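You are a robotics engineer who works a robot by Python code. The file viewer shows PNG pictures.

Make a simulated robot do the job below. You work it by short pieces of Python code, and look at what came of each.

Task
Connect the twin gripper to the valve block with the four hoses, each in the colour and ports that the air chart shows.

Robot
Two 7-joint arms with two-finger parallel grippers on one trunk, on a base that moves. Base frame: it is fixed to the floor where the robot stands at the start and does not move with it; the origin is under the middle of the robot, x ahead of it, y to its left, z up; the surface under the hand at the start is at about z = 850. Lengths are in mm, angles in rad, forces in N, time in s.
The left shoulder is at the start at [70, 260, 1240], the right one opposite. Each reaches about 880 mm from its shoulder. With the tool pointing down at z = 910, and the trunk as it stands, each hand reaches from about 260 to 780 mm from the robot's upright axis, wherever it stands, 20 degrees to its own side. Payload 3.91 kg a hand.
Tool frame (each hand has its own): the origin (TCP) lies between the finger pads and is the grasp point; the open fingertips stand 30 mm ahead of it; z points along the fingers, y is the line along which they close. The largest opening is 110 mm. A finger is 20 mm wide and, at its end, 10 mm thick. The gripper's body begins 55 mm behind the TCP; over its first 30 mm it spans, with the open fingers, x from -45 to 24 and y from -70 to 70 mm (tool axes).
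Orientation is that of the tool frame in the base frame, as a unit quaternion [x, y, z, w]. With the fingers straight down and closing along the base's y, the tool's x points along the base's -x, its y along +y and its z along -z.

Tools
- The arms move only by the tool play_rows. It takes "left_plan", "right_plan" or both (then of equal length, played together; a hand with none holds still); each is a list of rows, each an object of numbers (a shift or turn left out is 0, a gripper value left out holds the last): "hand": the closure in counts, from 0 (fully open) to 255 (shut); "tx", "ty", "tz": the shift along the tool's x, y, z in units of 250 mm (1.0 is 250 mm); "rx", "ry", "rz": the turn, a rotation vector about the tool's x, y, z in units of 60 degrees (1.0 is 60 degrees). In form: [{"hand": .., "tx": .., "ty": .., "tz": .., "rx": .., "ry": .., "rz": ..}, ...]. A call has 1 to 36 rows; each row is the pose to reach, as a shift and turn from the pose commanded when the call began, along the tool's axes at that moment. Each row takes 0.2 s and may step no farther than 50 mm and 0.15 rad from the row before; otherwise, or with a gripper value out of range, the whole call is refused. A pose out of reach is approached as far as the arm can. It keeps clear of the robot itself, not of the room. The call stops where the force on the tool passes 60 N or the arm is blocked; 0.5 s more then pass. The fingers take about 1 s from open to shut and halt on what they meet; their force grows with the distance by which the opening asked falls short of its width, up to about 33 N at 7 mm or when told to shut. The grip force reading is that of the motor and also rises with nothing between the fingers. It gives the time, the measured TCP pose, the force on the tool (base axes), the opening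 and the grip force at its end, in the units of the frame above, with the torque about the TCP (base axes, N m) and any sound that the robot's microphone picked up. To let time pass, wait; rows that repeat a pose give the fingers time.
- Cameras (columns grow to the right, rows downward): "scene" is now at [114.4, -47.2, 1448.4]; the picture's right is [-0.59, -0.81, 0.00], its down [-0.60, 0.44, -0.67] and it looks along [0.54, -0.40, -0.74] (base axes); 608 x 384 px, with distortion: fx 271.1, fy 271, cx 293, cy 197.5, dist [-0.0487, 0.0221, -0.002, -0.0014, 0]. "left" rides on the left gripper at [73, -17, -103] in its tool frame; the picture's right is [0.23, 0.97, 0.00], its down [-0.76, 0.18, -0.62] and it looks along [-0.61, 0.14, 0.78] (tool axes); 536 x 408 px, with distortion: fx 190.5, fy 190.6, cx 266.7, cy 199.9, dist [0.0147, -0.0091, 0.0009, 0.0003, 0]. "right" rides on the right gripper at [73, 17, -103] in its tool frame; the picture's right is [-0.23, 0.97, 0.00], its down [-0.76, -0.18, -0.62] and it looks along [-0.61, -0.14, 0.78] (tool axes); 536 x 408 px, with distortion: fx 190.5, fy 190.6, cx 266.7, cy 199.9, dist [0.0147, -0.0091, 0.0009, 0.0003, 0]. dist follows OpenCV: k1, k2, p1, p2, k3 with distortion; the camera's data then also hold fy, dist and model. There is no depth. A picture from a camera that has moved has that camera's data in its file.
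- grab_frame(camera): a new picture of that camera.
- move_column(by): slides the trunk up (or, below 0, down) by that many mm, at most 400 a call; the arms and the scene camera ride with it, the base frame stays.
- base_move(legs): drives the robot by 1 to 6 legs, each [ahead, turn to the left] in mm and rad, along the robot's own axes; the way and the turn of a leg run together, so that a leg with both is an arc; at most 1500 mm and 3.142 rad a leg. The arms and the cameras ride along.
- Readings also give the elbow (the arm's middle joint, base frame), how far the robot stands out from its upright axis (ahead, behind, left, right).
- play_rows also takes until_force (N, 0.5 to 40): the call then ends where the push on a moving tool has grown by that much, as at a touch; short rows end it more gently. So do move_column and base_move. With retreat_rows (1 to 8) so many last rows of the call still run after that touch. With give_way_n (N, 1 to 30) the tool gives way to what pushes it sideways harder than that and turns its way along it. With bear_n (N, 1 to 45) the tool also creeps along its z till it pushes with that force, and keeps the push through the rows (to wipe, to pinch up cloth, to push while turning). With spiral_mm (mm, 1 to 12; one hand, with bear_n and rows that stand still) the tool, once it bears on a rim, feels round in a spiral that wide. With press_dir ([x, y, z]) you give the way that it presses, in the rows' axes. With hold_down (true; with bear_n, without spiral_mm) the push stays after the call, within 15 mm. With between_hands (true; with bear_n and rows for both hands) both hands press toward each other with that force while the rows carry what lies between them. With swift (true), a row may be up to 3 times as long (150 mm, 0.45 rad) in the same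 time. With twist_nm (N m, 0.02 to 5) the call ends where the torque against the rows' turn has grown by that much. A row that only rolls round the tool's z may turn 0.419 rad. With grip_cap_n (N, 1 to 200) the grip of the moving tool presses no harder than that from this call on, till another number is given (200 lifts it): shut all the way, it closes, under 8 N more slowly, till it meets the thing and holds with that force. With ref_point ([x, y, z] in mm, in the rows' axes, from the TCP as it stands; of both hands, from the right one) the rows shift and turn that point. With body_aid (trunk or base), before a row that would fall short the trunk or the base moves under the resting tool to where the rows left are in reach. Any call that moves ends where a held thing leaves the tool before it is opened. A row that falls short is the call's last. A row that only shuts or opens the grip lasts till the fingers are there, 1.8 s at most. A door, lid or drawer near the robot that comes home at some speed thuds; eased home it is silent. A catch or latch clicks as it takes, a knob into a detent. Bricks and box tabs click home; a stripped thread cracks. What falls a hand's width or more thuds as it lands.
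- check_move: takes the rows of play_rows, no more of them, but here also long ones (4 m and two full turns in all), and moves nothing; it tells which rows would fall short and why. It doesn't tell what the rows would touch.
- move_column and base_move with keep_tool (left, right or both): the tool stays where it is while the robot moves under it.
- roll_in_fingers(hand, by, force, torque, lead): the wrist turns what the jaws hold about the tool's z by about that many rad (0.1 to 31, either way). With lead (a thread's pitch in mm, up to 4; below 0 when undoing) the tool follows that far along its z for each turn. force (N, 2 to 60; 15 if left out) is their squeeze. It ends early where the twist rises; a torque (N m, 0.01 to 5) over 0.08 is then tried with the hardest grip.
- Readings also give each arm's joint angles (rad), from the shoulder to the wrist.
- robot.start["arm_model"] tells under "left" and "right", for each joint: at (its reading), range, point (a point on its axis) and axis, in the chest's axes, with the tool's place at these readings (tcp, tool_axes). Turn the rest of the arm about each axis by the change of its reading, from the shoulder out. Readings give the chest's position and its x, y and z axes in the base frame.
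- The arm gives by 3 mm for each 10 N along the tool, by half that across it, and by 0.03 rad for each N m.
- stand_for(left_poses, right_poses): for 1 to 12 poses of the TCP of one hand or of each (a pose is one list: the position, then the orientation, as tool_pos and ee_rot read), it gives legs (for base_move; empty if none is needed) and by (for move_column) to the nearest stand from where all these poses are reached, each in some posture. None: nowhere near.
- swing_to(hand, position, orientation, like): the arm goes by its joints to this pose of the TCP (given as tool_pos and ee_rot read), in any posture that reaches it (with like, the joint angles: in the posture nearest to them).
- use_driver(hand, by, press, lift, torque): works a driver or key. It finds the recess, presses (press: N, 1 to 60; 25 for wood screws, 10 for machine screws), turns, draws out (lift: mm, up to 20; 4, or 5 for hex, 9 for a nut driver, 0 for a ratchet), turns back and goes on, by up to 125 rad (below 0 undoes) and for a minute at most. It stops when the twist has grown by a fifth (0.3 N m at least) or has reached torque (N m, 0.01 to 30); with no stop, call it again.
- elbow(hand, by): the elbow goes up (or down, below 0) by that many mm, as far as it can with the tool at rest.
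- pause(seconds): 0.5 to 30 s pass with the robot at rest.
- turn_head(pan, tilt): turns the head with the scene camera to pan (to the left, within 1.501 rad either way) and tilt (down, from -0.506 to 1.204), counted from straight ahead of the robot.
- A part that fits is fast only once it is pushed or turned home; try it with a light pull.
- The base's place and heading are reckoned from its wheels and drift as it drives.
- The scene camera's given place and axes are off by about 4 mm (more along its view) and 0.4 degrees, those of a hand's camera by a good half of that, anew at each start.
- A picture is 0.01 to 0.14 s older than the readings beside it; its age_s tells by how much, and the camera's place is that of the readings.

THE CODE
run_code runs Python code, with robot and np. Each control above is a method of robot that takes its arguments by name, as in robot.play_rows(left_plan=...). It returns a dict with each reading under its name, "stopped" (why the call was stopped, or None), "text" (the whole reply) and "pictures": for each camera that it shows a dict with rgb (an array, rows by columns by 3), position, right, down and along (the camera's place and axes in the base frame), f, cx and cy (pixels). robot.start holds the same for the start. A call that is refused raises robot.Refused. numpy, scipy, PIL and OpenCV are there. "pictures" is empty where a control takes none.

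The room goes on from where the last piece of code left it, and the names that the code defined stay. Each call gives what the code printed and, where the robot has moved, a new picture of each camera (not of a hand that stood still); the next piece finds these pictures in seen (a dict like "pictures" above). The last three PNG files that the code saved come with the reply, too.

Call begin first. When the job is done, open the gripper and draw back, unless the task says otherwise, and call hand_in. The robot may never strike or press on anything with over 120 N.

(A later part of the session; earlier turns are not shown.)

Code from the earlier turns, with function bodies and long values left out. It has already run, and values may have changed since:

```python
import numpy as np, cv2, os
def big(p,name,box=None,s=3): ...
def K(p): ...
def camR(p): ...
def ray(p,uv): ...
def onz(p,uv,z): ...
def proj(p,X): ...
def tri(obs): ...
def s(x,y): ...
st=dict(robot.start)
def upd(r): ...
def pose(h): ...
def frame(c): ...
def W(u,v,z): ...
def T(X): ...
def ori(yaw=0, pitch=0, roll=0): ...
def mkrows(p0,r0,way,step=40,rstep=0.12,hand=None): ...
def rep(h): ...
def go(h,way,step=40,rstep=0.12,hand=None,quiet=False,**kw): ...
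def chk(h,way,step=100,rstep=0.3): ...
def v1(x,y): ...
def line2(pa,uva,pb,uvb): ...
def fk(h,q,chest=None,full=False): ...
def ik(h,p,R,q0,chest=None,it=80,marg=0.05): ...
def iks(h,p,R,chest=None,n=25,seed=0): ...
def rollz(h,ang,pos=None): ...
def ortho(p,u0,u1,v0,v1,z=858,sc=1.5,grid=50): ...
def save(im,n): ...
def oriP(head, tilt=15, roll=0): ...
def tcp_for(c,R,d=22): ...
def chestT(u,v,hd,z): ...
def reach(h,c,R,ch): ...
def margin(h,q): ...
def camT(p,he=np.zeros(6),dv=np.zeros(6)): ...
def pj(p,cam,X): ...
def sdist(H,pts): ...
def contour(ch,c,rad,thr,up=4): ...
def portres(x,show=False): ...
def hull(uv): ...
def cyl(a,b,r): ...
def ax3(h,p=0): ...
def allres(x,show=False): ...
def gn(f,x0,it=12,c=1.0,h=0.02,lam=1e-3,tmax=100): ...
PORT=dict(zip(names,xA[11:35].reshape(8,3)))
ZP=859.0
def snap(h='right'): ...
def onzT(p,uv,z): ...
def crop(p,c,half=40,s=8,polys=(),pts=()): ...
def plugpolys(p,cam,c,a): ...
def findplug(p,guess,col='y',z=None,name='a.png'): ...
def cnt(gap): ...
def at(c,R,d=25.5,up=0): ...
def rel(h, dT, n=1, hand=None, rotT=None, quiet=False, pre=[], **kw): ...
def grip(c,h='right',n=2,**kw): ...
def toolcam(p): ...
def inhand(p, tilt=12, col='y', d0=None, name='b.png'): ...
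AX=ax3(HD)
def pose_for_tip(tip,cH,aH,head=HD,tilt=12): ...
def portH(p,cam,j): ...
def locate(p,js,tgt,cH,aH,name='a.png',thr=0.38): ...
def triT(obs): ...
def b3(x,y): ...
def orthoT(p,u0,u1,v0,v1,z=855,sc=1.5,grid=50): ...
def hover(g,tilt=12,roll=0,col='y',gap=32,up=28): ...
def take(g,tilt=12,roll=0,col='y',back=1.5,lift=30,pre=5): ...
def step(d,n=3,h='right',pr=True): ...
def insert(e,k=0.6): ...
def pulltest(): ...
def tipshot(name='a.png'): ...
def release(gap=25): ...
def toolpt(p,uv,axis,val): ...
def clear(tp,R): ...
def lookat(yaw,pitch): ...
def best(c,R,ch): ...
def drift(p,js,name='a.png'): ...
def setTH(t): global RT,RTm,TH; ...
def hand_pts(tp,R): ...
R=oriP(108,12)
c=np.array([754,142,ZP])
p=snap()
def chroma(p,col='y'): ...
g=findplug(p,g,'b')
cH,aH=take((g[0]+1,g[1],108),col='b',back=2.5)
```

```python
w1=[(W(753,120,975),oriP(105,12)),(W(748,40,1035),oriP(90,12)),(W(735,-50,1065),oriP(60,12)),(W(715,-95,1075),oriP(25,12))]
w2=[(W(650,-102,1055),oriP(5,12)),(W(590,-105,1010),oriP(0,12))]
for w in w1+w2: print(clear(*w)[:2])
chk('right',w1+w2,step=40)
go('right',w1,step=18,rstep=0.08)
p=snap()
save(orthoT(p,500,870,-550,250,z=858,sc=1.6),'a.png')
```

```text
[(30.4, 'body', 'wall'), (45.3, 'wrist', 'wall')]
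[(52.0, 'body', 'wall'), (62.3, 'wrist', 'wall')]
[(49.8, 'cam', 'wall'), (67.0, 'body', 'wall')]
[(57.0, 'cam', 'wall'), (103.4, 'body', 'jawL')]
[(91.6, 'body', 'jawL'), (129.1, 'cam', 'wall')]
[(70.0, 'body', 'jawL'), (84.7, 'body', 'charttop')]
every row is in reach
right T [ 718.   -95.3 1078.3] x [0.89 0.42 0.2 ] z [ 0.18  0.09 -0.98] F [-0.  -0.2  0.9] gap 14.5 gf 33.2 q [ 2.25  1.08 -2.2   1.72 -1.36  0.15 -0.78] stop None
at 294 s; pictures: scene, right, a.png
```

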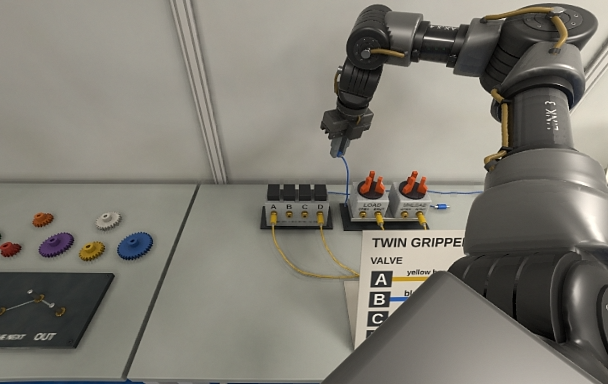

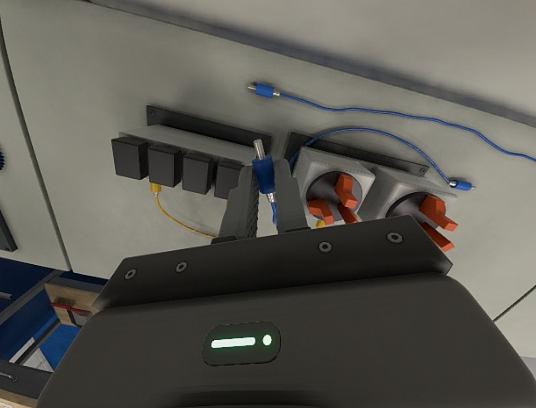

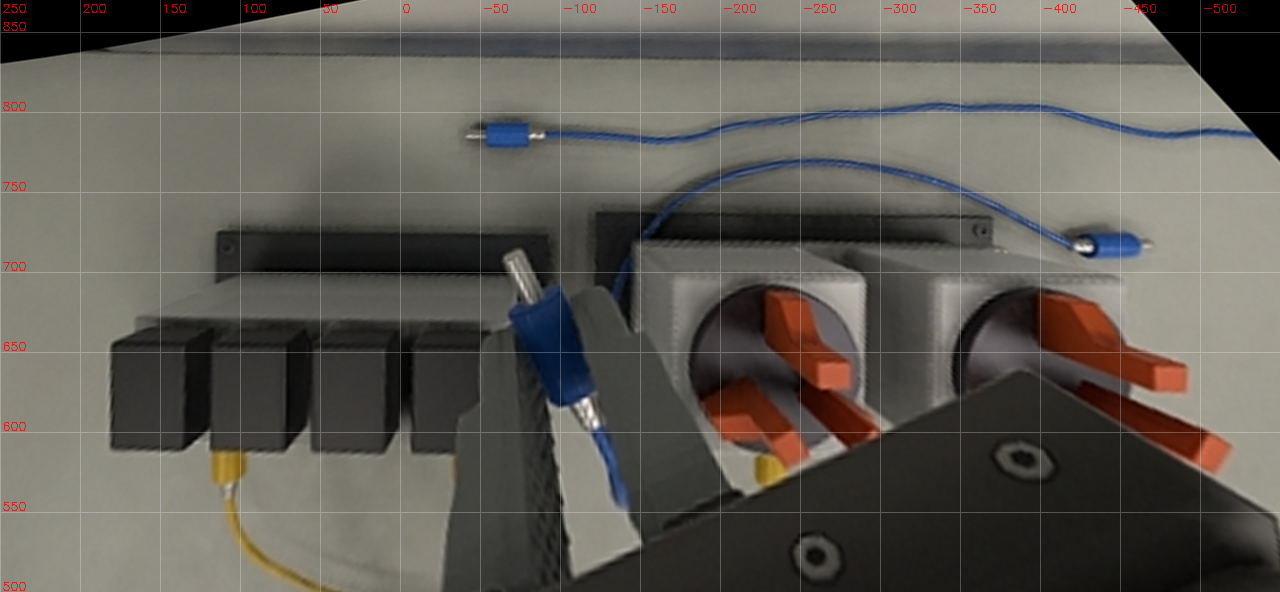

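```python
go('right',w2,step=15,rstep=0.08)
pa=snap();sc1=frame('scene')
pt,R=pose_for_tip(PORT['LO']-AX*8,cH,aH)
w3=[(W(582,-130,960),oriP(0,12)),(pt-W(4,0,-4),R),(pt,R)]
chk('right',w3,step=40)
go('right',w3,step=12,until_force=5)
p=snap();e,a=locate(p,['B','C','LO','UO'],'LO',cH,aH)
big(pa,'b.png',(60,0,536,260),2.5)
```

```text
right T [ 589.9 -102.9 1009.9] x [0.98 0.   0.21] z [ 0.21 -0.01 -0.98] F [-0.6 -0.3 -0.4] gap 14.5 gf 33.1 q [ 2.23  1.13 -2.29  2.3  -1.36 -0.08  0.18] stop None
every row is in reach
right T [ 588.7 -167.4  934. ] x [ 0.98 -0.01  0.21] z [ 0.21 -0.01 -0.98] F [-0.3 -0.7  0.3] gap 14.5 gf 32.9 q [ 2.08  1.35 -2.34  2.27 -1.29 -0.29 -0.04] stop None
cam corr [ 0.66  1.97 -0.06  0.25 -0.02  0.41] | port-tip [7.16 0.38 1.08] axis [ 1.   -0.01  0.  ] n 4
at 301 s; pictures: scene, right, a.png, b.png
```

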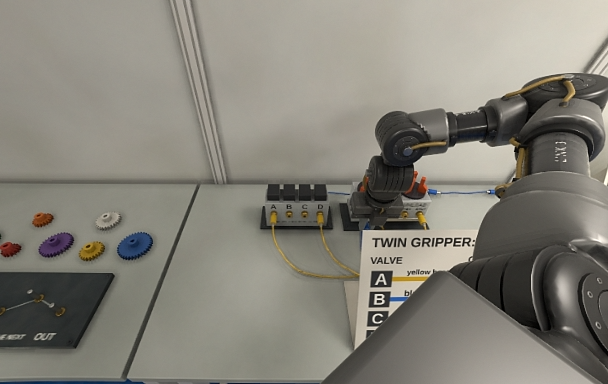

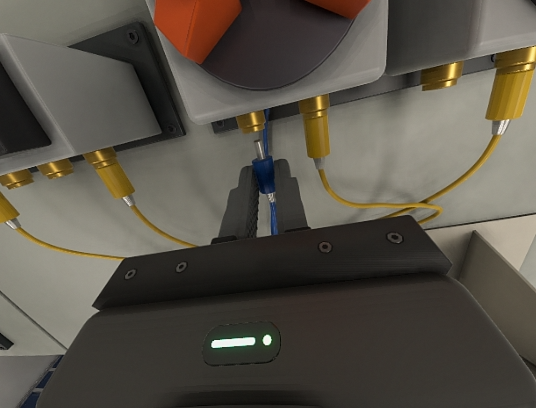

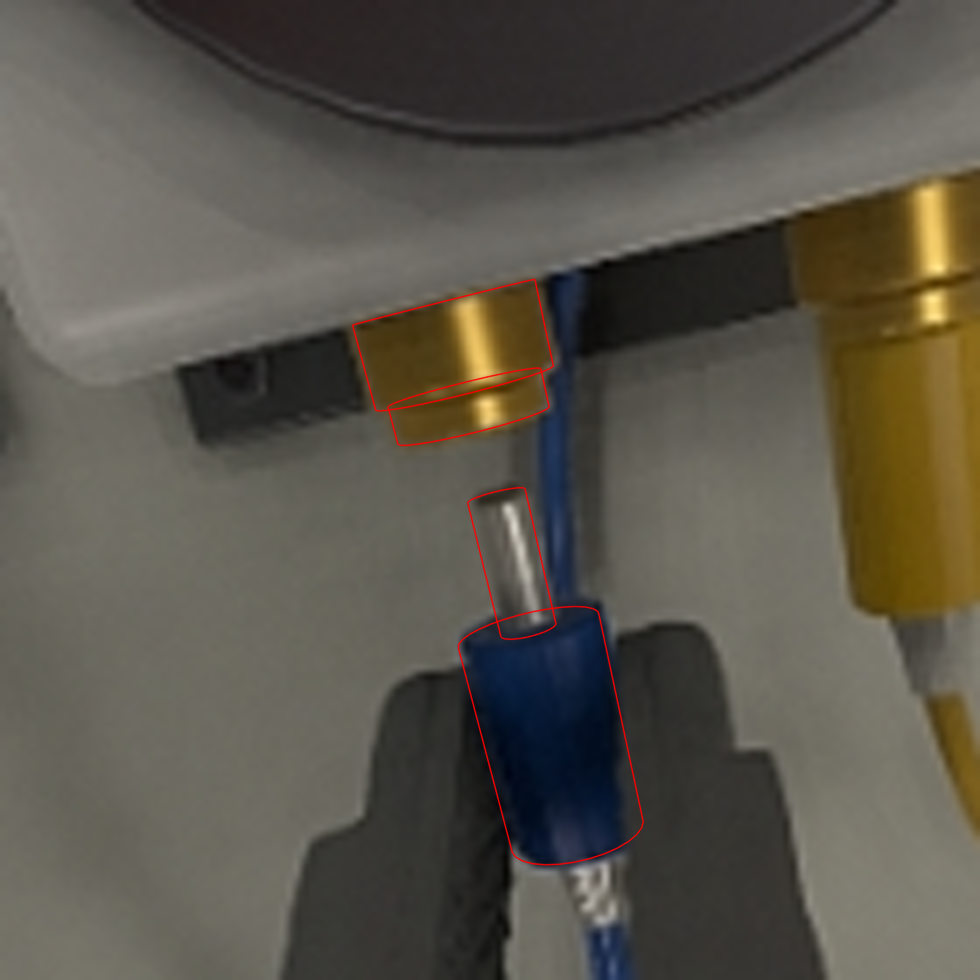

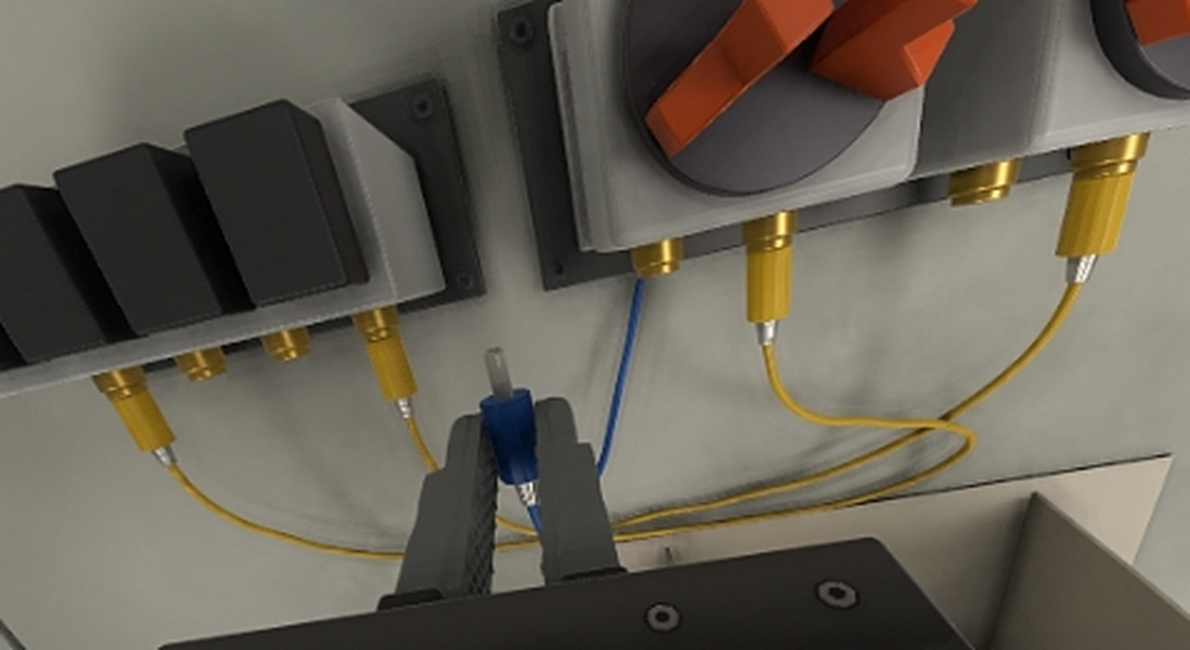

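```python
big(sc1,'c.png',(250,160,520,290),4)
go('right',[(W(575,-150,960),oriP(0,12)),(W(565,-90,985),oriP(30,12))],step=12,until_force=5)
p=snap();big(p,'a.png',(200,0,536,260),4)
s_=frame('scene');big(s_,'b.png',(250,160,520,290),4)
```

```text
right T [564.8 -89.9 985.7] x [0.85 0.48 0.21] z [ 0.18  0.11 -0.98] F [ 0.5 -0.  -0.7] gap 14.5 gf 32.9 q [ 2.11  1.2  -2.2   2.37 -1.28 -0.15 -0.32] stop None
at 305 s; pictures: scene, right, c.png, a.png, b.png
```

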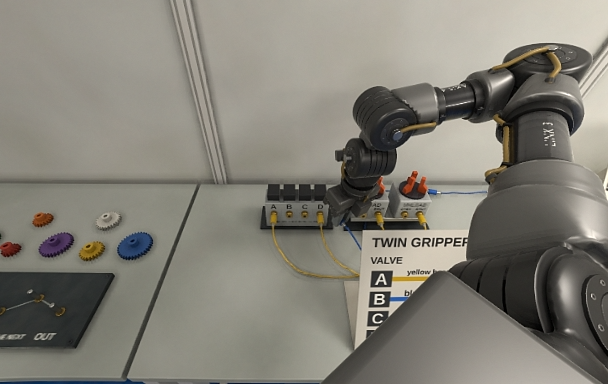

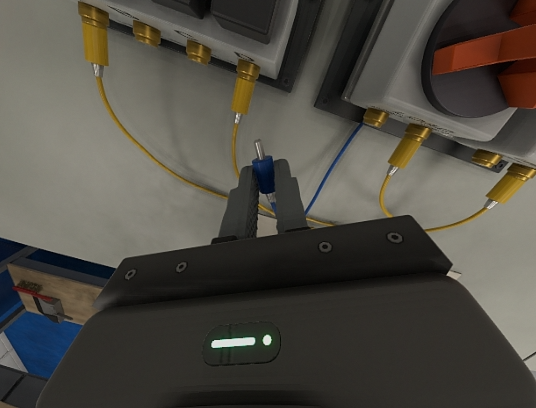

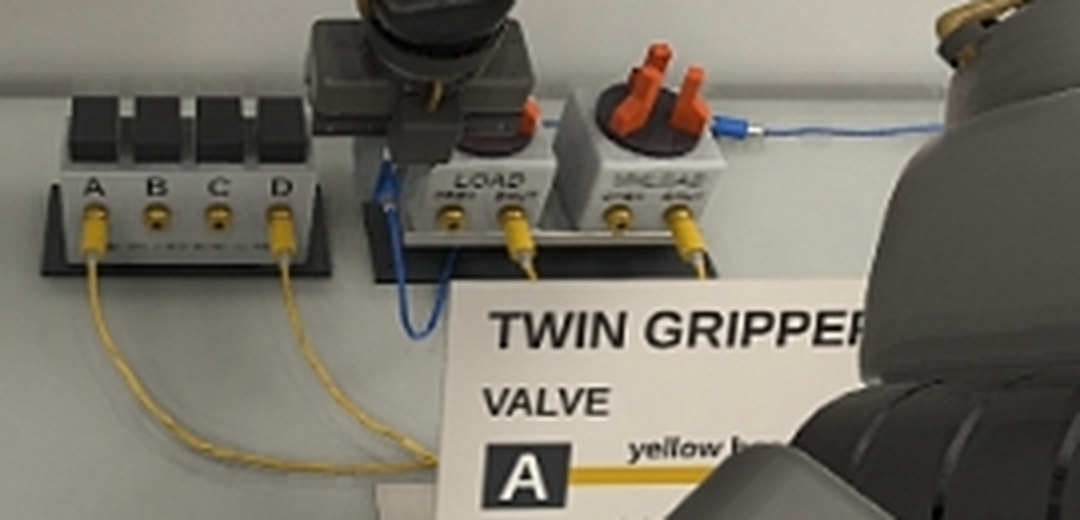

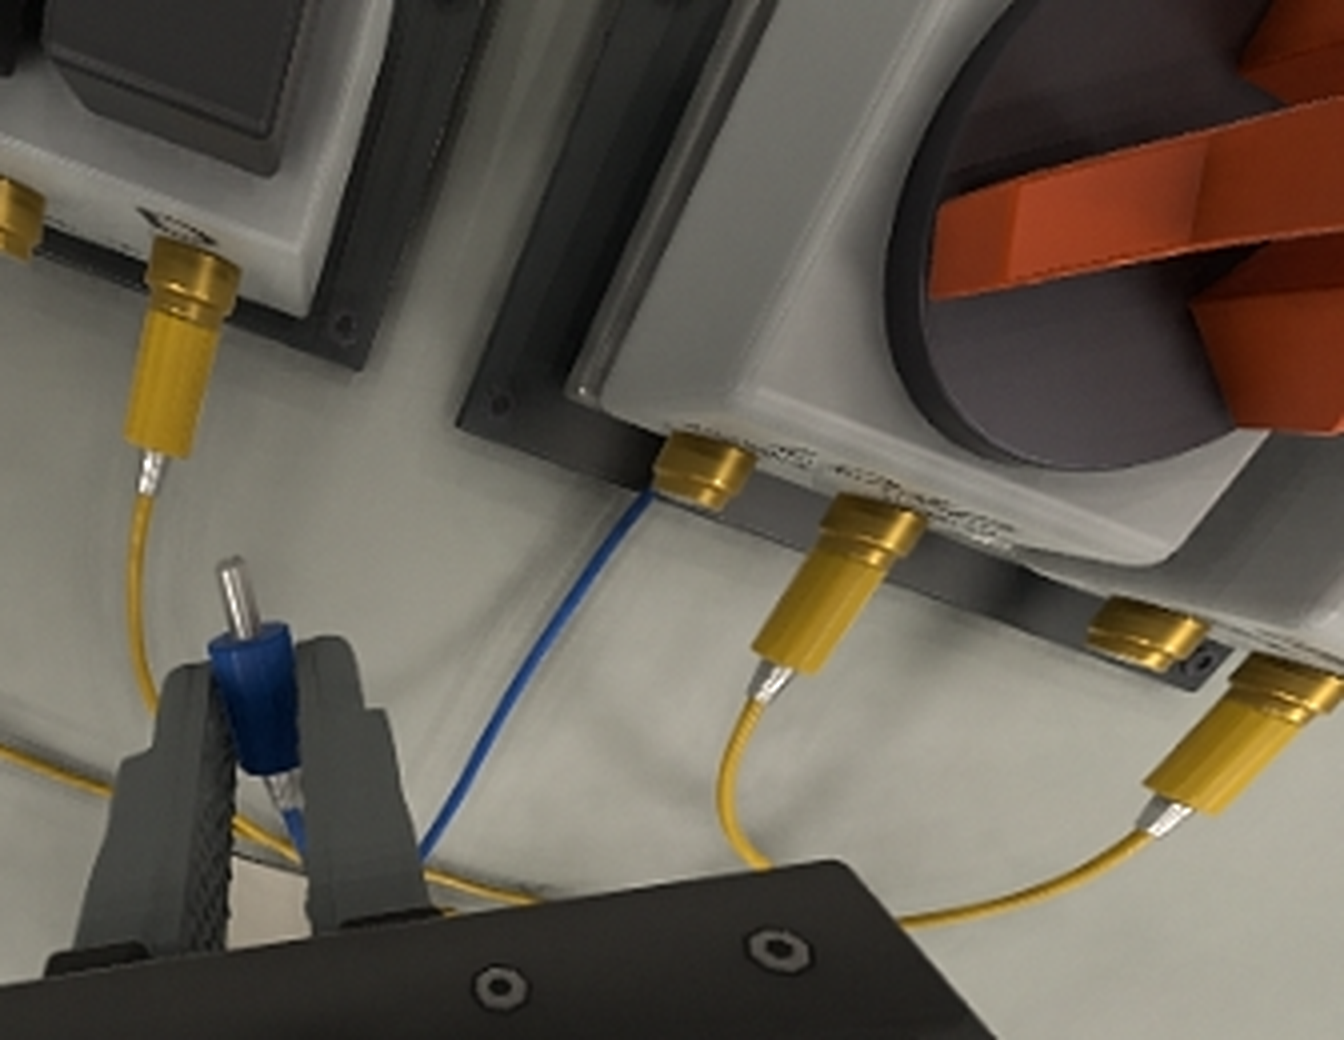

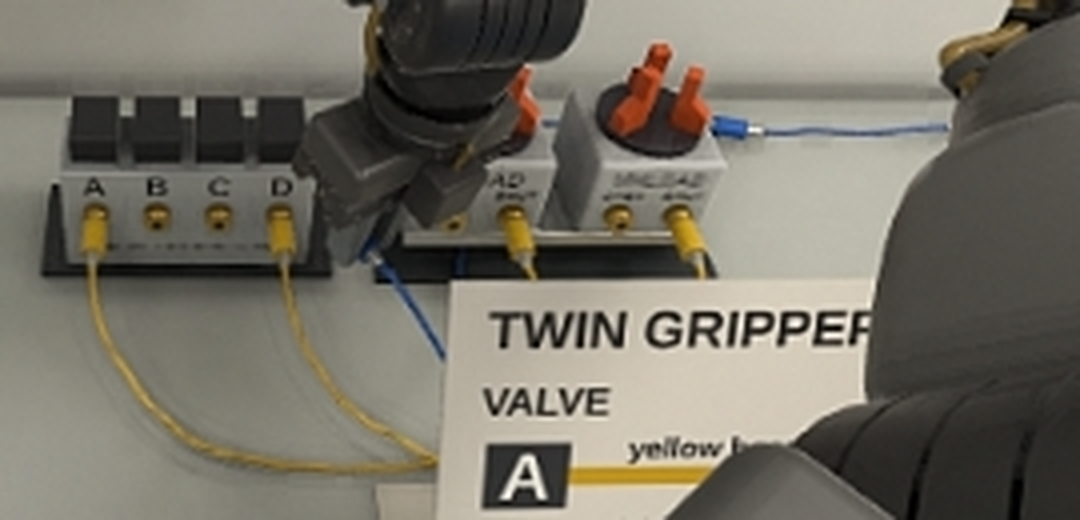

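```python
go('right',[(W(578,-150,960),oriP(0,12)),(pt-W(4,0,-4),R),(pt,R)],step=12,until_force=5)
p=snap();e,a=locate(p,['B','C','LO','UO'],'LO',cH,aH,name='b.png')
if np.abs(e[1:]).max()>1.2:
    rel('right',(0,e[1],e[2]),n=2);p=snap();e,a=locate(p,['B','C','LO','UO'],'LO',cH,aH,name='b.png')
ok=insert(e+[0,0,0.3],0.8);print(ok)
if ok: ok=pulltest();print(ok)
tipshot()
```

```text
right T [ 587.8 -164.1  938. ] x [ 0.98 -0.    0.2 ] z [ 0.2  -0.   -0.98] F [-0.6  0.2 -0.6] gap 14.5 gf 33.1 q [ 2.07  1.35 -2.3   2.27 -1.31 -0.28 -0.04] stop None
cam corr [ 1.09  1.99  0.51 -0.01 -0.3   0.15] | port-tip [ 6.33 -1.68 -1.07] axis [ 1.   -0.01 -0.  ] n 4
right T [ 587.6 -166.9  935.3] x [ 0.98 -0.    0.2 ] z [ 0.2   0.   -0.98] F [0.2 0.3 1.4] gap 14.5 gf 33.3 q [ 2.07  1.36 -2.3   2.27 -1.31 -0.28 -0.05] stop None
cam corr [ 0.35  2.22  1.43 -0.16 -0.21  0.28] | port-tip [6.74 0.41 0.39] axis [ 1.   -0.01 -0.  ] n 4
cmd -0.7 dep -0.1 [-0.  -0.2 -0.2] 
cmd 0.6 dep 1.6 [-0.   0.1 -0. ] 
cmd 1.9 dep 2.9 [-0.  -0.4 -0.2] 
cmd 3.2 dep 4.3 [-1.6  2.   0.1] 
cmd 4.5 dep 6.3 [-2.9  2.6  0.1] 
cmd 5.8 dep 6.8 [-3.1  1.6  0.3] 
cmd 7.1 dep 7.1 [-3.6  0.7  0.1] 
cmd 8.4 dep 8.5 [-3.2  0.7 -0.1] 
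cmd 9.7 dep 8.8 [-4.1  1.2  0.7] 
cmd 11.0 dep 9.4 [-6.3  1.5  0.3] 
cmd 12.3 dep 9.9 [-7.7  1.7 -0.2] 
cmd 13.6 dep 10.2 [-10.1  -0.1   0.3] 
cmd 14.9 dep 11.2 [-11.2  -0.7   0.6] 
cmd 16.2 dep 14.9 [-9.9 -0.2  0.5] ['heard: snap']
cmd 17.5 dep 14.3 [-9.3 -0.2  0.1] ['heard: snap']
cmd 18.8 dep 14.7 [-9.8  0.4  0. ] ['heard: snap']
cmd 20.1 dep 14.7 [-12.9   0.4  -0.3] ['heard: snap']
cmd 21.4 dep 14.8 [-18.    0.5  -0.8] ['heard: snap']
True
pull [ 5.7 -2.6  1. ] moved -0.6
True
at 331 s; pictures: scene, right, b.png, a.png
```

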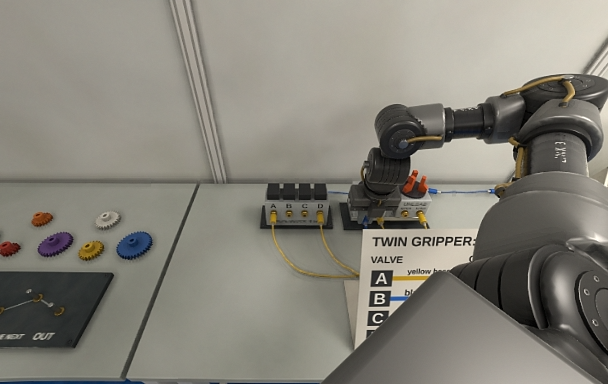

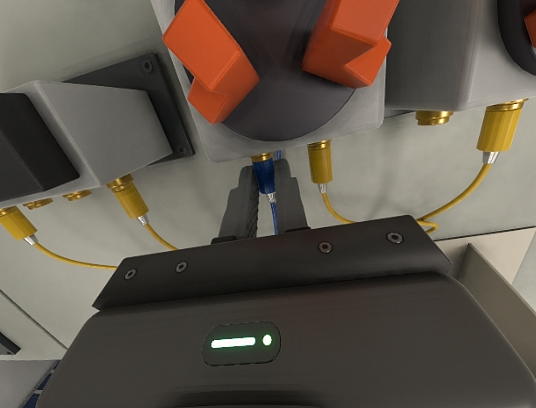

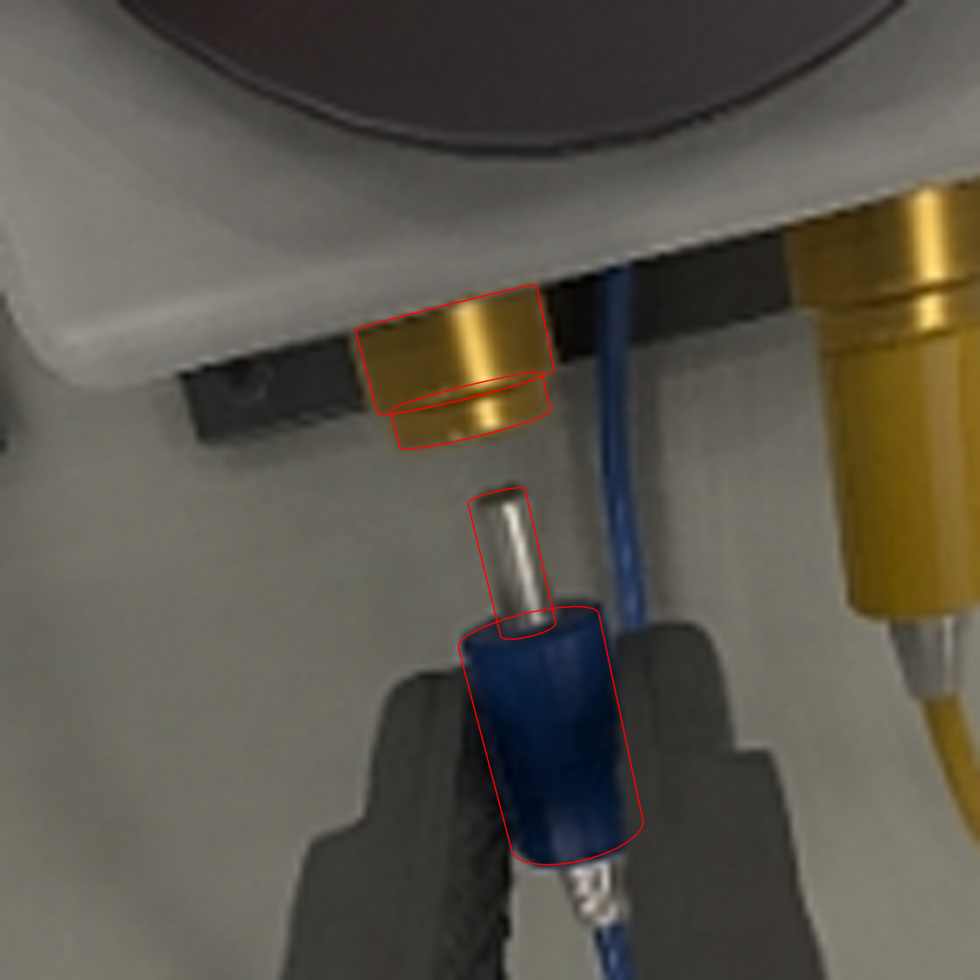

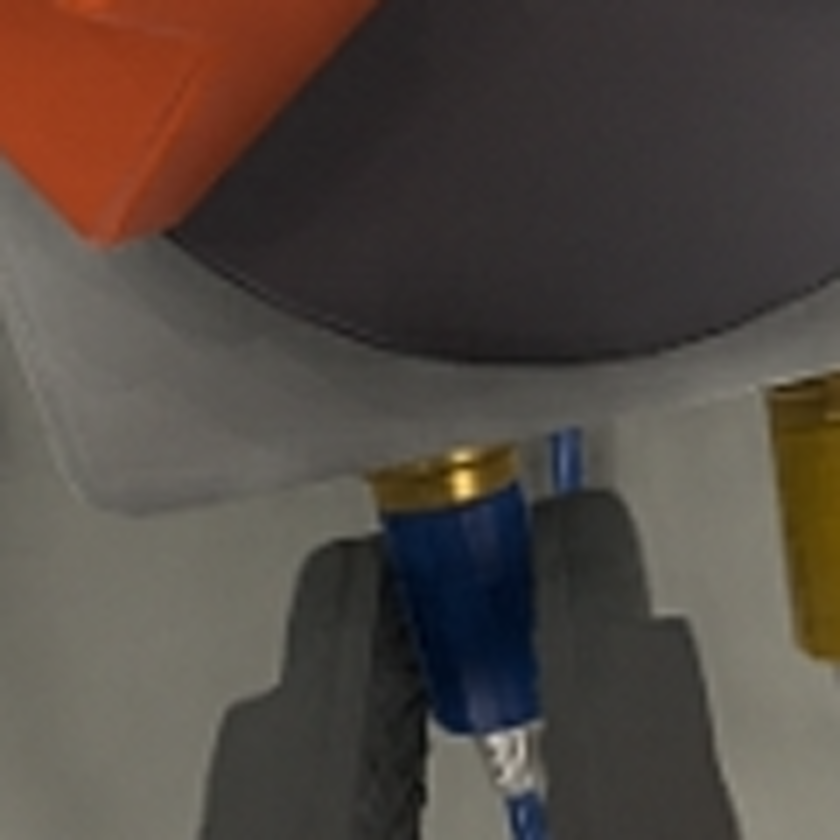

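```python
release()
w=[(W(620,-160,1060),oriP(0,12)),(W(700,-250,1075),oriP(-5,12)),(W(730,-330,1070),oriP(-25,12))]
chk('right',w,step=40)
go('right',w[:2]);p1=snap()
go('right',w[2:]);p=snap();print(T(st['right_elbow']))
save(np.vstack([orthoT(p1,600,870,-700,50,z=858,sc=1.8),orthoT(p,600,870,-700,50,z=858,sc=1.8)]),'a.png')
```

```text
right T [ 606.7 -166.2  936.4] x [ 0.98 -0.01  0.21] z [ 0.21 -0.   -0.98] F [0.5 0.1 0.6] gap 24.8 gf 0.0 q [ 2.05  1.35 -2.28  2.2  -1.3  -0.26 -0.1 ] stop None
right T [ 590.9 -165.4  981.5] x [ 0.98 -0.01  0.21] z [ 0.21 -0.   -0.98] F [-0.2 -0.2  0.7] gap 24.8 gf 0.1 q [ 2.16  1.36 -2.2   2.3  -1.46 -0.16 -0.01] stop None
right hand would fall short: row 4, 5, 6, 7, 8, 9, 10 (row 4: joint 3, 5 at its end (1 is at the shoulder); short by 6.0 mm and 0.0 rad; another posture of the arm reaches the last pose; with body_aid the robot looks for a place from which the rows are in reach)
right T [ 637.3 -176.2 1064.2] x [ 0.98 -0.01  0.2 ] z [ 0.2   0.   -0.98] F [ 0.9 -0.3 -1. ] gap 24.8 gf 0.0 q [ 2.64  1.27 -2.53  2.11 -1.47  0.07 -0.19] stop None
right T [ 639.2 -178.8 1062.8] x [ 0.98 -0.02  0.2 ] z [ 0.2  -0.   -0.98] F [0.3 0.2 0.6] gap 24.8 gf 0.0 q [ 2.64  1.27 -2.53  2.1  -1.47  0.07 -0.19] stop None
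[ 497.98 -393.55 1330.8 ]
at 335 s; pictures: scene, right, a.png
```

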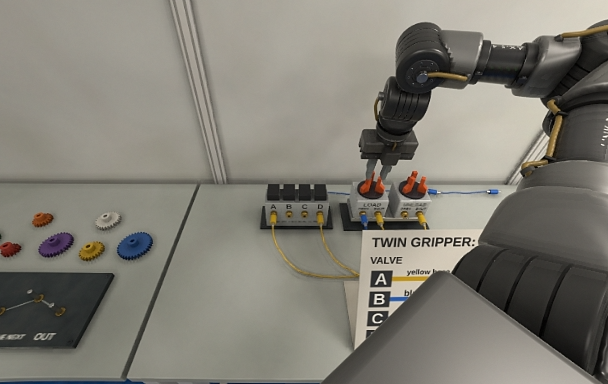

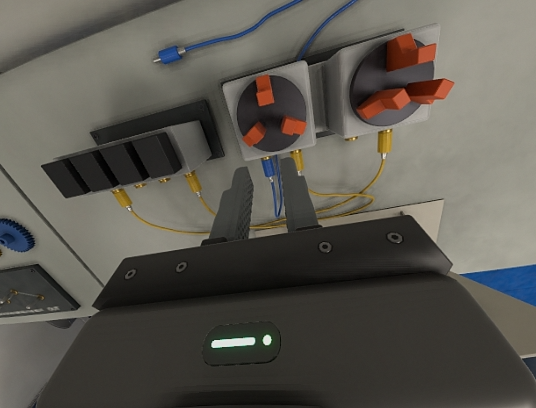

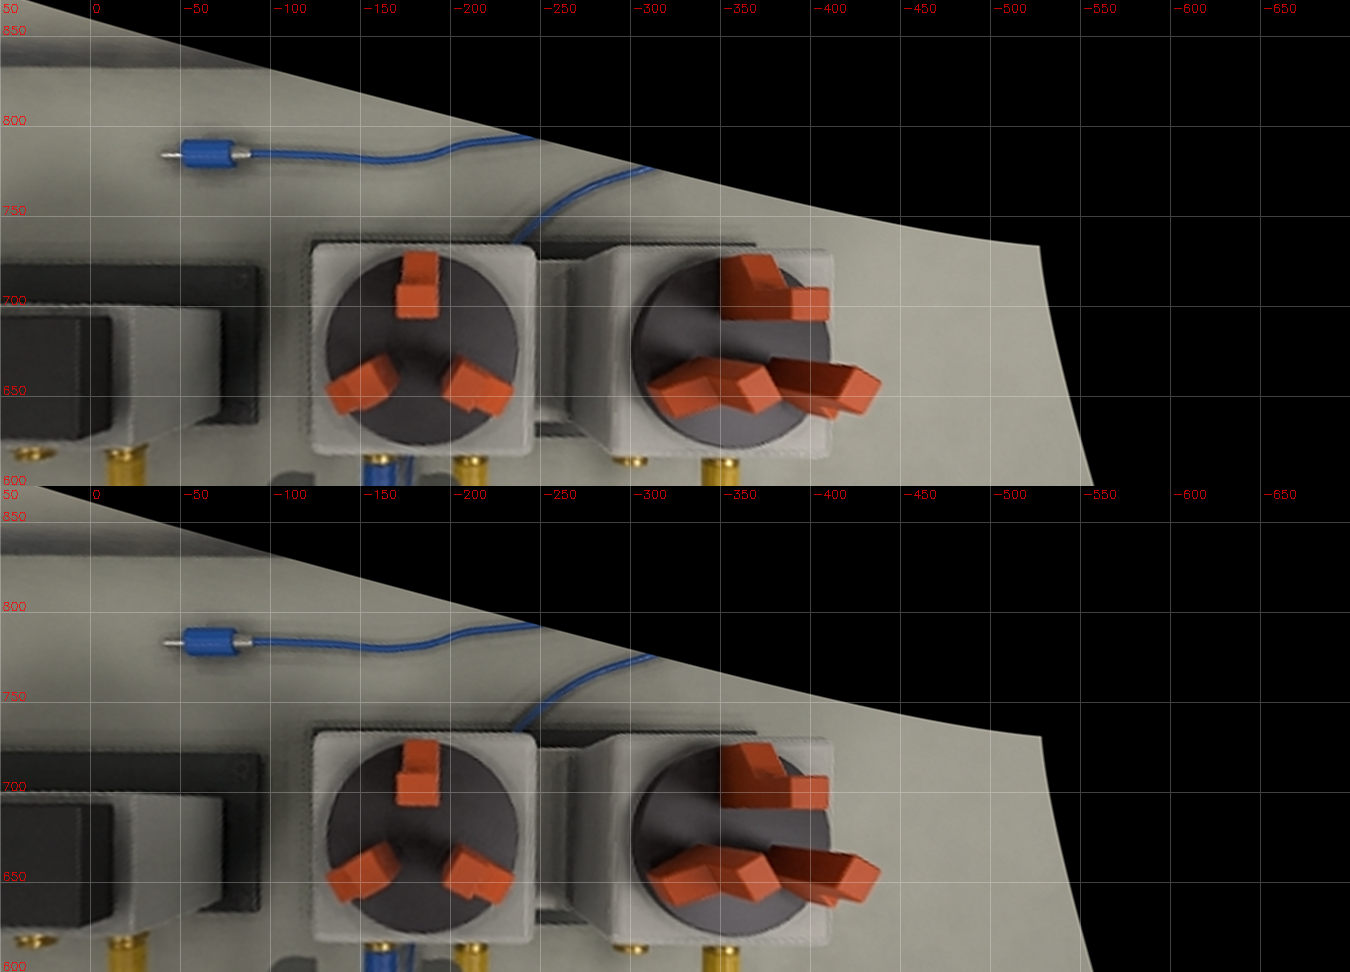

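```python
tasks3={'B':((590,35,911),oriP(0,12)),'UO':((590,-281,911),oriP(0,12)),'UOup':((580,-281,980),oriP(0,12)),
 'R':((780,-390,859),oriP(-90,12,0)),'Rup':((775,-390,1000),oriP(-90,12,0)),'R2':((780,-450,859),oriP(-90,12,0)),'mid':((765,-240,1040),oriP(-70,12)),'gap':((720,-100,1060),oriP(-20,12)),
 'B2L':((785,-62,859),oriP(90,12,0)),'B2Lup':((780,-62,1020),oriP(90,12,0)),'front':((590,-100,1060),oriP(0,12))}
def bestm(c,R,ch):
    out=[]
    for q0 in([1.8,0.5,-2.1,1.6,-1.1,0,-1],[1.9,1.1,-2.2,1.5,-1.1,0,0.5],[1.7,0.4,-2.,1.0,-1.0,0.2,-1.6],[2.2,0.8,-2.3,1.2,-1.2,0.2,0.5]):
        for mg in(0.2,0.1,0.02):
            q,ok=ik('right',at(c,R)[0],R,q0,ch,it=40,marg=mg)
            if ok: out.append(margin('right',q).min());break
        if out and max(out)>0.19: break
    return round(max(out),2) if out else None
for cfg in[(0,0,0.33,1240),(0,0,0.33,1300),(0,0,0.45,1300),(0,0,0.65,1330),(50,-40,0.33,1300),(70,-70,0.33,1300),(70,-70,0.33,1350)]:
    ch=chestT(*cfg);print(cfg,{n:(lambda m:None if m is None else float(m))(bestm(c,R,ch)) for n,(c,R) in tasks3.items()})
```

```text
(0, 0, 0.33, 1240) {'B': 0.21, 'UO': 0.31, 'UOup': 0.2, 'R': None, 'Rup': None, 'R2': None, 'mid': 0.13, 'gap': 0.2, 'B2L': 0.1, 'B2Lup': 0.17, 'front': 0.21}
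(0, 0, 0.33, 1300) {'B': 0.28, 'UO': 0.42, 'UOup': 0.27, 'R': None, 'Rup': None, 'R2': None, 'mid': 0.2, 'gap': 0.2, 'B2L': None, 'B2Lup': 0.2, 'front': 0.2}
(0, 0, 0.45, 1300) {'B': 0.28, 'UO': 0.38, 'UOup': 0.2, 'R': 0.04, 'Rup': 0.17, 'R2': None, 'mid': 0.18, 'gap': 0.2, 'B2L': 0.2, 'B2Lup': 0.24, 'front': 0.2}
(0, 0, 0.65, 1330) {'B': 0.33, 'UO': 0.3, 'UOup': 0.2, 'R': 0.37, 'Rup': 0.19, 'R2': 0.21, 'mid': 0.12, 'gap': 0.2, 'B2L': 0.25, 'B2Lup': 0.25, 'front': 0.2}
(50, -40, 0.33, 1300) {'B': 0.23, 'UO': 0.39, 'UOup': 0.23, 'R': 0.27, 'Rup': 0.2, 'R2': 0.32, 'mid': 0.2, 'gap': 0.2, 'B2L': 0.26, 'B2Lup': 0.33, 'front': 0.2}
(70, -70, 0.33, 1300) {'B': 0.21, 'UO': 0.32, 'UOup': 0.18, 'R': 0.25, 'Rup': 0.2, 'R2': 0.3, 'mid': 0.2, 'gap': 0.2, 'B2L': 0.29, 'B2Lup': 0.37, 'front': 0.2}
(70, -70, 0.33, 1350) {'B': 0.27, 'UO': 0.41, 'UOup': 0.25, 'R': 0.34, 'Rup': 0.2, 'R2': 0.38, 'mid': 0.2, 'gap': 0.2, 'B2L': 0.25, 'B2Lup': 0.36, 'front': 0.2}
at 335 s; pictures: none, as the robot has not moved
```

```python
def okmove(h,way,step=40,rstep=0.15):
    p0,r0=pose(h);rows=mkrows(p0,r0,way,step,rstep)
    t=robot.check_move(**{h+'_plan':rows[:36]});t=t['text'] if isinstance(t,dict) else str(t)
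    if 'every row is in reach' not in t: print(t);return False
    return True
def gos(way,**kw):
    cl=min((clear(*w)[0] for w in way));print('clear',cl)
    assert cl[0]>kw.pop('minclear',3)
    assert okmove('right',way)
    r=go('right',way,**kw)
    if 'out of reach' in r['text']: print([l for l in r['text'].split('\n') if 'out of reach' in l])
    return r
upd(robot.move_column(by=110));rep('right');print(st['chest position'])
gos([(W(650,-176,1080),oriP(0,12))])
gos([(W(720,-270,1075),oriP(-20,12)),(W(760,-370,1050),oriP(-70,12))],hand=cnt(30))
p=snap();print(T(st['right_elbow']))
save(orthoT(p,650,870,-700,-200,z=858,sc=2.7),'a.png')
```

```text
right T [ 639.8 -177.7 1173.4] x [ 0.98 -0.02  0.2 ] z [ 0.2  -0.   -0.98] F [ 0.1 -0.2  0.4] gap 24.8 gf 0.1 q [ 2.67  1.26 -2.56  2.1  -1.46  0.08 -0.19] stop None
[-0.3, -0.1, 1335.8]
clear (117.2, 'body', 'jawL')
right T [ 649.3 -175.5 1080. ] x [ 0.98 -0.    0.21] z [ 0.21 -0.   -0.98] F [ 0.6 -0.6 -0.4] gap 24.8 gf 0.0 q [ 2.25  1.33 -2.38  2.05 -1.32 -0.14 -0.25] stop None
clear (39.5, 'body', 'wall')
right T [ 761.  -369.7 1049.6] x [ 0.34 -0.92  0.21] z [ 0.07 -0.19 -0.98] F [-0.9 -0.7 -0.3] gap 29.6 gf 0.1 q [ 2.02  1.33 -2.32  1.17 -1.34  0.01  0.13] stop None
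[ 520.07 -383.25 1364.7 ]
at 341 s; pictures: scene, right, left, a.png
```

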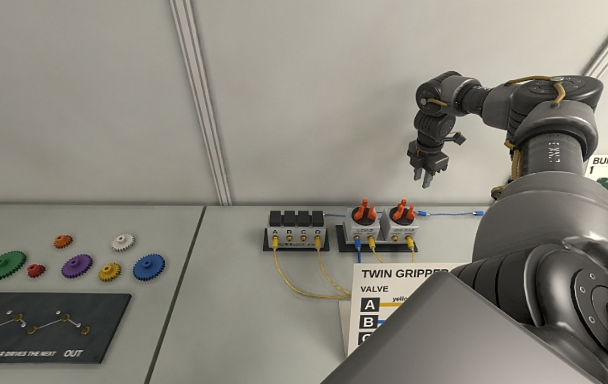

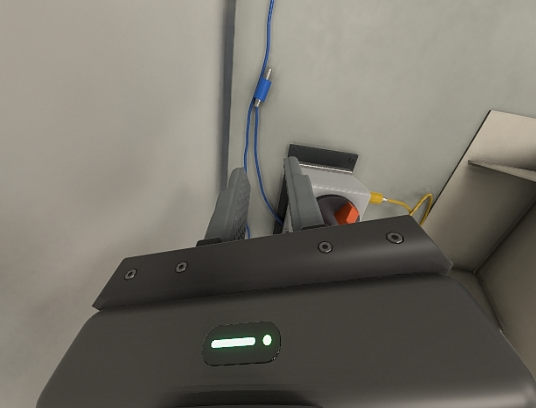

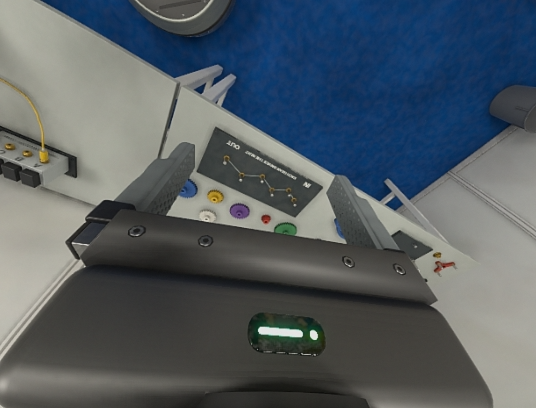

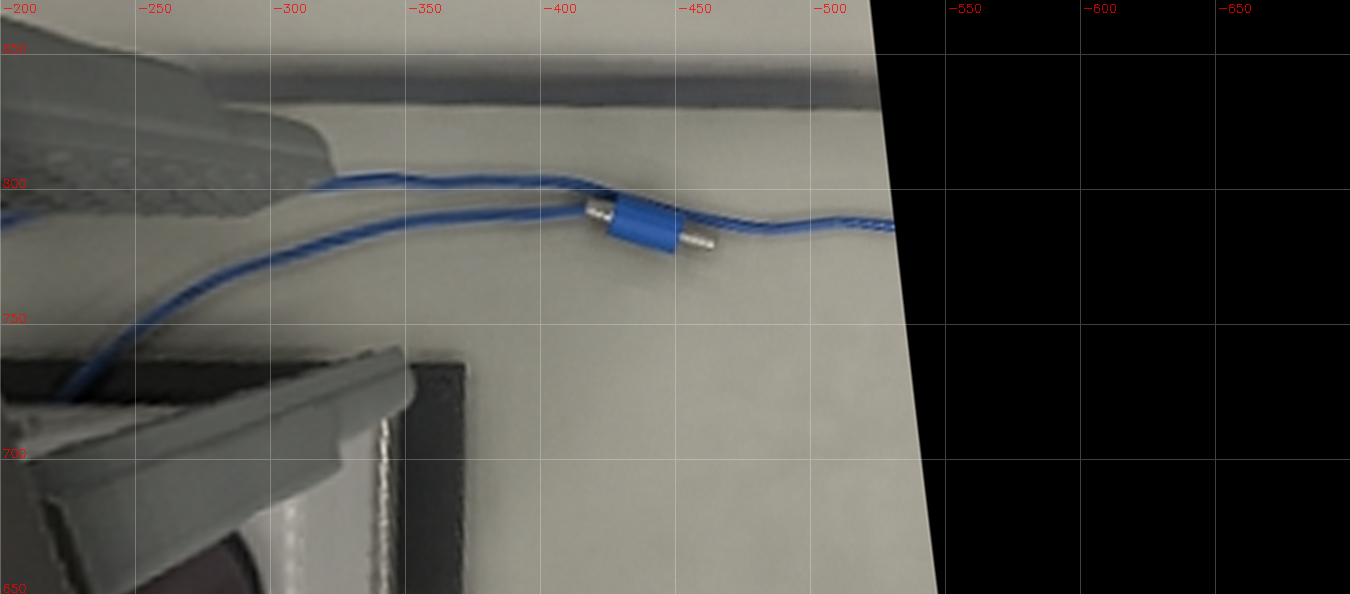

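```python
R=oriP(-101,2,6);c=np.array([787,-439,ZP])
print(clear(*at(c,R)),T(R.apply([0,0,1])))
assert okmove('right',[at(c,R,up=100),at(c,R)])
gos([at(c,R,up=100),at(c,R,up=30)],step=15,hand=cnt(27))
p=snap();save(orthoT(p,740,850,-500,-380,z=858,sc=7,grid=10),'a.png')
```

```text
[(13.4, 'body', 'wall'), (34.7, 'body', 'unload'), (38.4, 'body', 'jawU')] [ 0.1  -0.05 -0.99]
clear (13.4, 'body', 'wall')
right T [ 784.2 -438.7  912.8] x [-0.19 -0.98  0.04] z [ 0.1  -0.06 -0.99] F [ 0.1  0.3 -0.4] gap 26.7 gf 0.1 q [ 1.26  1.2  -2.13  0.61 -0.81  0.49  0.55] stop None
at 344 s; pictures: scene, right, a.png
```

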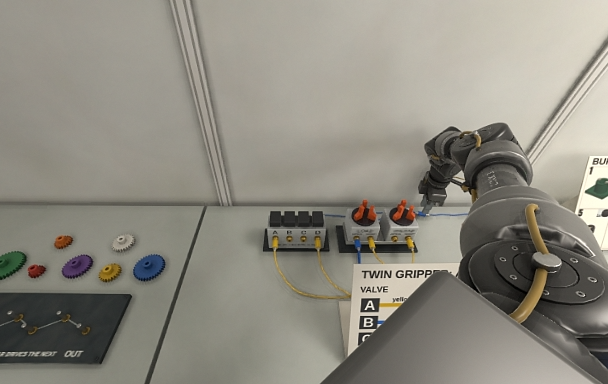

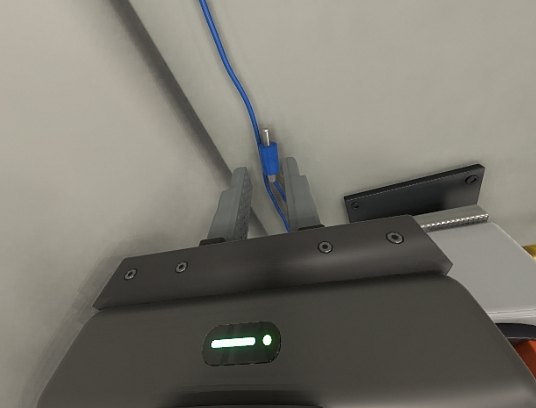

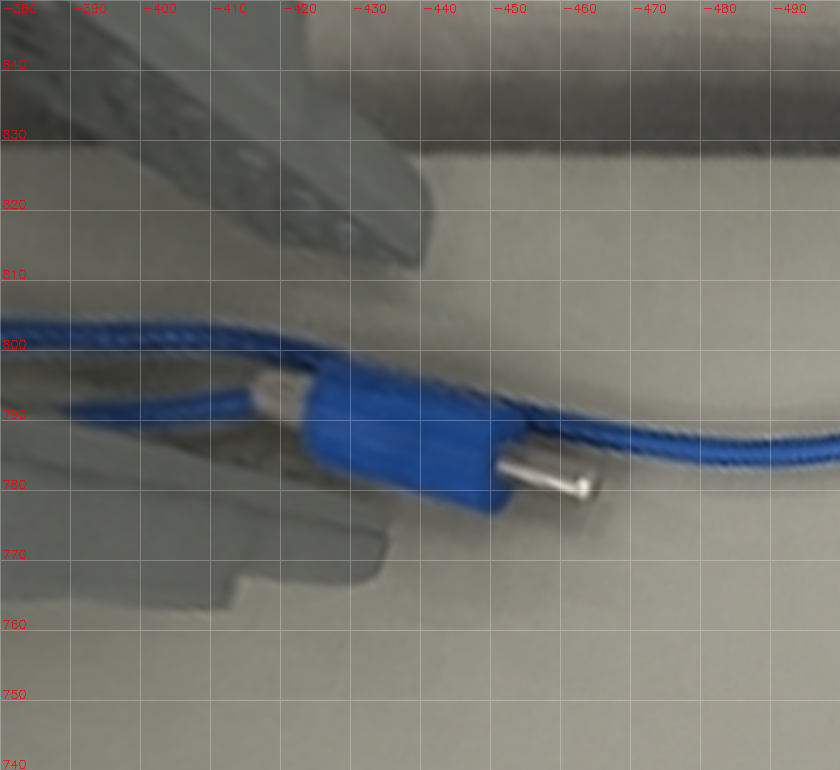

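```python
rel('right',(0.3,1,-22),n=5,until_force=4)
assert not st['stopped']
rel('right',(0,0,-12),n=24,until_force=2.5)
rel('right',(0,0,1.6))
grip(255,n=3,grip_cap_n=20)
rel('right',(-6,0,16),n=3)
p=snap();save(crop(p,(265,170),60,6),'a.png')
```

```text
right T [ 786.4 -436.2  893.1] x [-0.19 -0.98  0.04] z [ 0.1  -0.06 -0.99] F [-0.1 -0.1  0.5] gap 26.7 gf 0.1 q [ 1.17  1.15 -2.12  0.54 -0.75  0.55  0.58] stop None
right T [ 784.5 -435.3  883.8] x [-0.19 -0.98  0.04] z [ 0.1  -0.06 -0.99] F [ 0.8 -0.4  0.3] gap 26.3 gf 0.1 q [ 1.09  1.11 -2.06  0.45 -0.75  0.57  0.56] stop stopped in row 22 (right hand): the force on the tool changed by as much as was asked; the commanded pose now lies on the row's line, as far along as the tool got
right T [ 786.1 -435.9  883.5] x [-0.19 -0.98  0.04] z [ 0.1  -0.06 -0.99] F [-0.6  0.1  0.6] gap 26.6 gf 0.0 q [ 1.09  1.11 -2.06  0.45 -0.75  0.57  0.56] stop None
right T [ 784.1 -436.3  884.4] x [-0.19 -0.98  0.04] z [ 0.1  -0.06 -0.99] F [0.5 1.1 1. ] gap 14.9 gf 18.9 q [ 1.09  1.11 -2.06  0.44 -0.75  0.58  0.56] stop None
right T [ 780.3 -437.   901.4] x [-0.19 -0.98  0.04] z [ 0.1  -0.06 -0.99] F [ 0.2  0.8 -0.5] gap 14.9 gf 19.4 q [ 1.17  1.19 -2.01  0.59 -0.82  0.47  0.52] stop None
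at 353 s; pictures: scene, right, a.png
```

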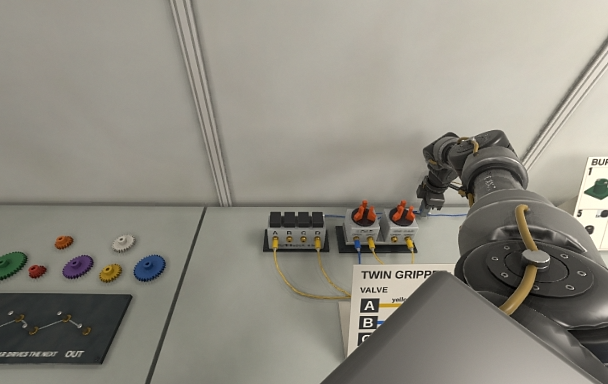

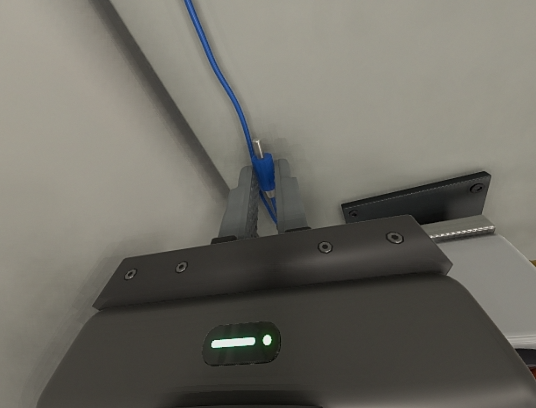

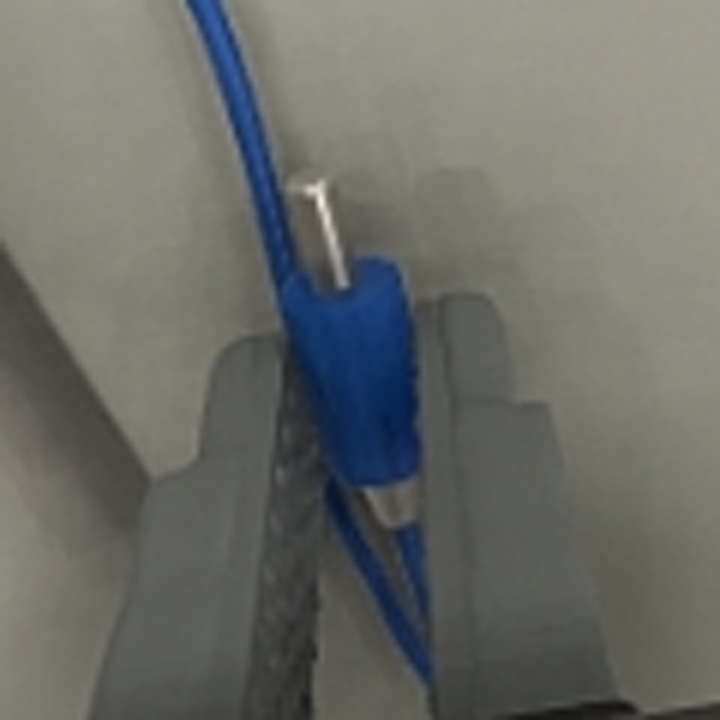

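```python
c=np.array([748,-442,ZP]);R=oriP(-96,2,0);print(clear(*at(c,oriP(-96,12))))
gos([at(c,R,up=14)],step=10,until_force=5)
p=snap();save(crop(p,(265,170),90,4),'b.png')
rel('right',(0,0,-9),n=3,until_force=3)
rel('right',(0,0,-10),n=20,until_force=2)
grip(cnt(20.5),n=3,grip_cap_n=200)
p=snap();g=findplug(p,(748,-442,-96),'b')
```

```text
[(21.8, 'body', 'jawU'), (25.2, 'body', 'unload'), (30.6, 'wrist', 'jawU')]
clear (44.9, 'body', 'unload')
right T [ 747.3 -441.3  895.2] x [-0.11 -0.99  0.03] z [-0.01 -0.03 -1.  ] F [-0.5 -0.2  0.4] gap 14.9 gf 19.6 q [ 1.17  1.21 -2.06  0.62 -0.88  0.54  0.42] stop None
right T [ 747.7 -440.4  888.5] x [-0.11 -0.99  0.03] z [-0.01 -0.03 -1.  ] F [ 1.3 -0.1 -0.4] gap 14.9 gf 19.2 q [ 1.14  1.19 -2.05  0.6  -0.86  0.55  0.43] stop None
right T [ 747.2 -440.   883.5] x [-0.11 -0.99  0.03] z [-0.01 -0.03 -1.  ] F [ 0.3 -0.9  1.3] gap 14.9 gf 19.4 q [ 1.12  1.18 -2.05  0.58 -0.84  0.57  0.43] stop stopped in row 11 (right hand): the force on the tool changed by as much as was asked; the commanded pose now lies on the row's line, as far along as the tool got
right T [ 747.4 -440.3  883.1] x [-0.11 -0.99  0.03] z [-0.01 -0.03 -1.  ] F [ 0.9 -0.4  0.6] gap 19.8 gf 0.0 q [ 1.12  1.18 -2.06  0.58 -0.84  0.57  0.43] stop None
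plug [ 746.5  -445.62  -97.8 ] med 0.7061464030368825
at 359 s; pictures: scene, right, b.png, a.png
```

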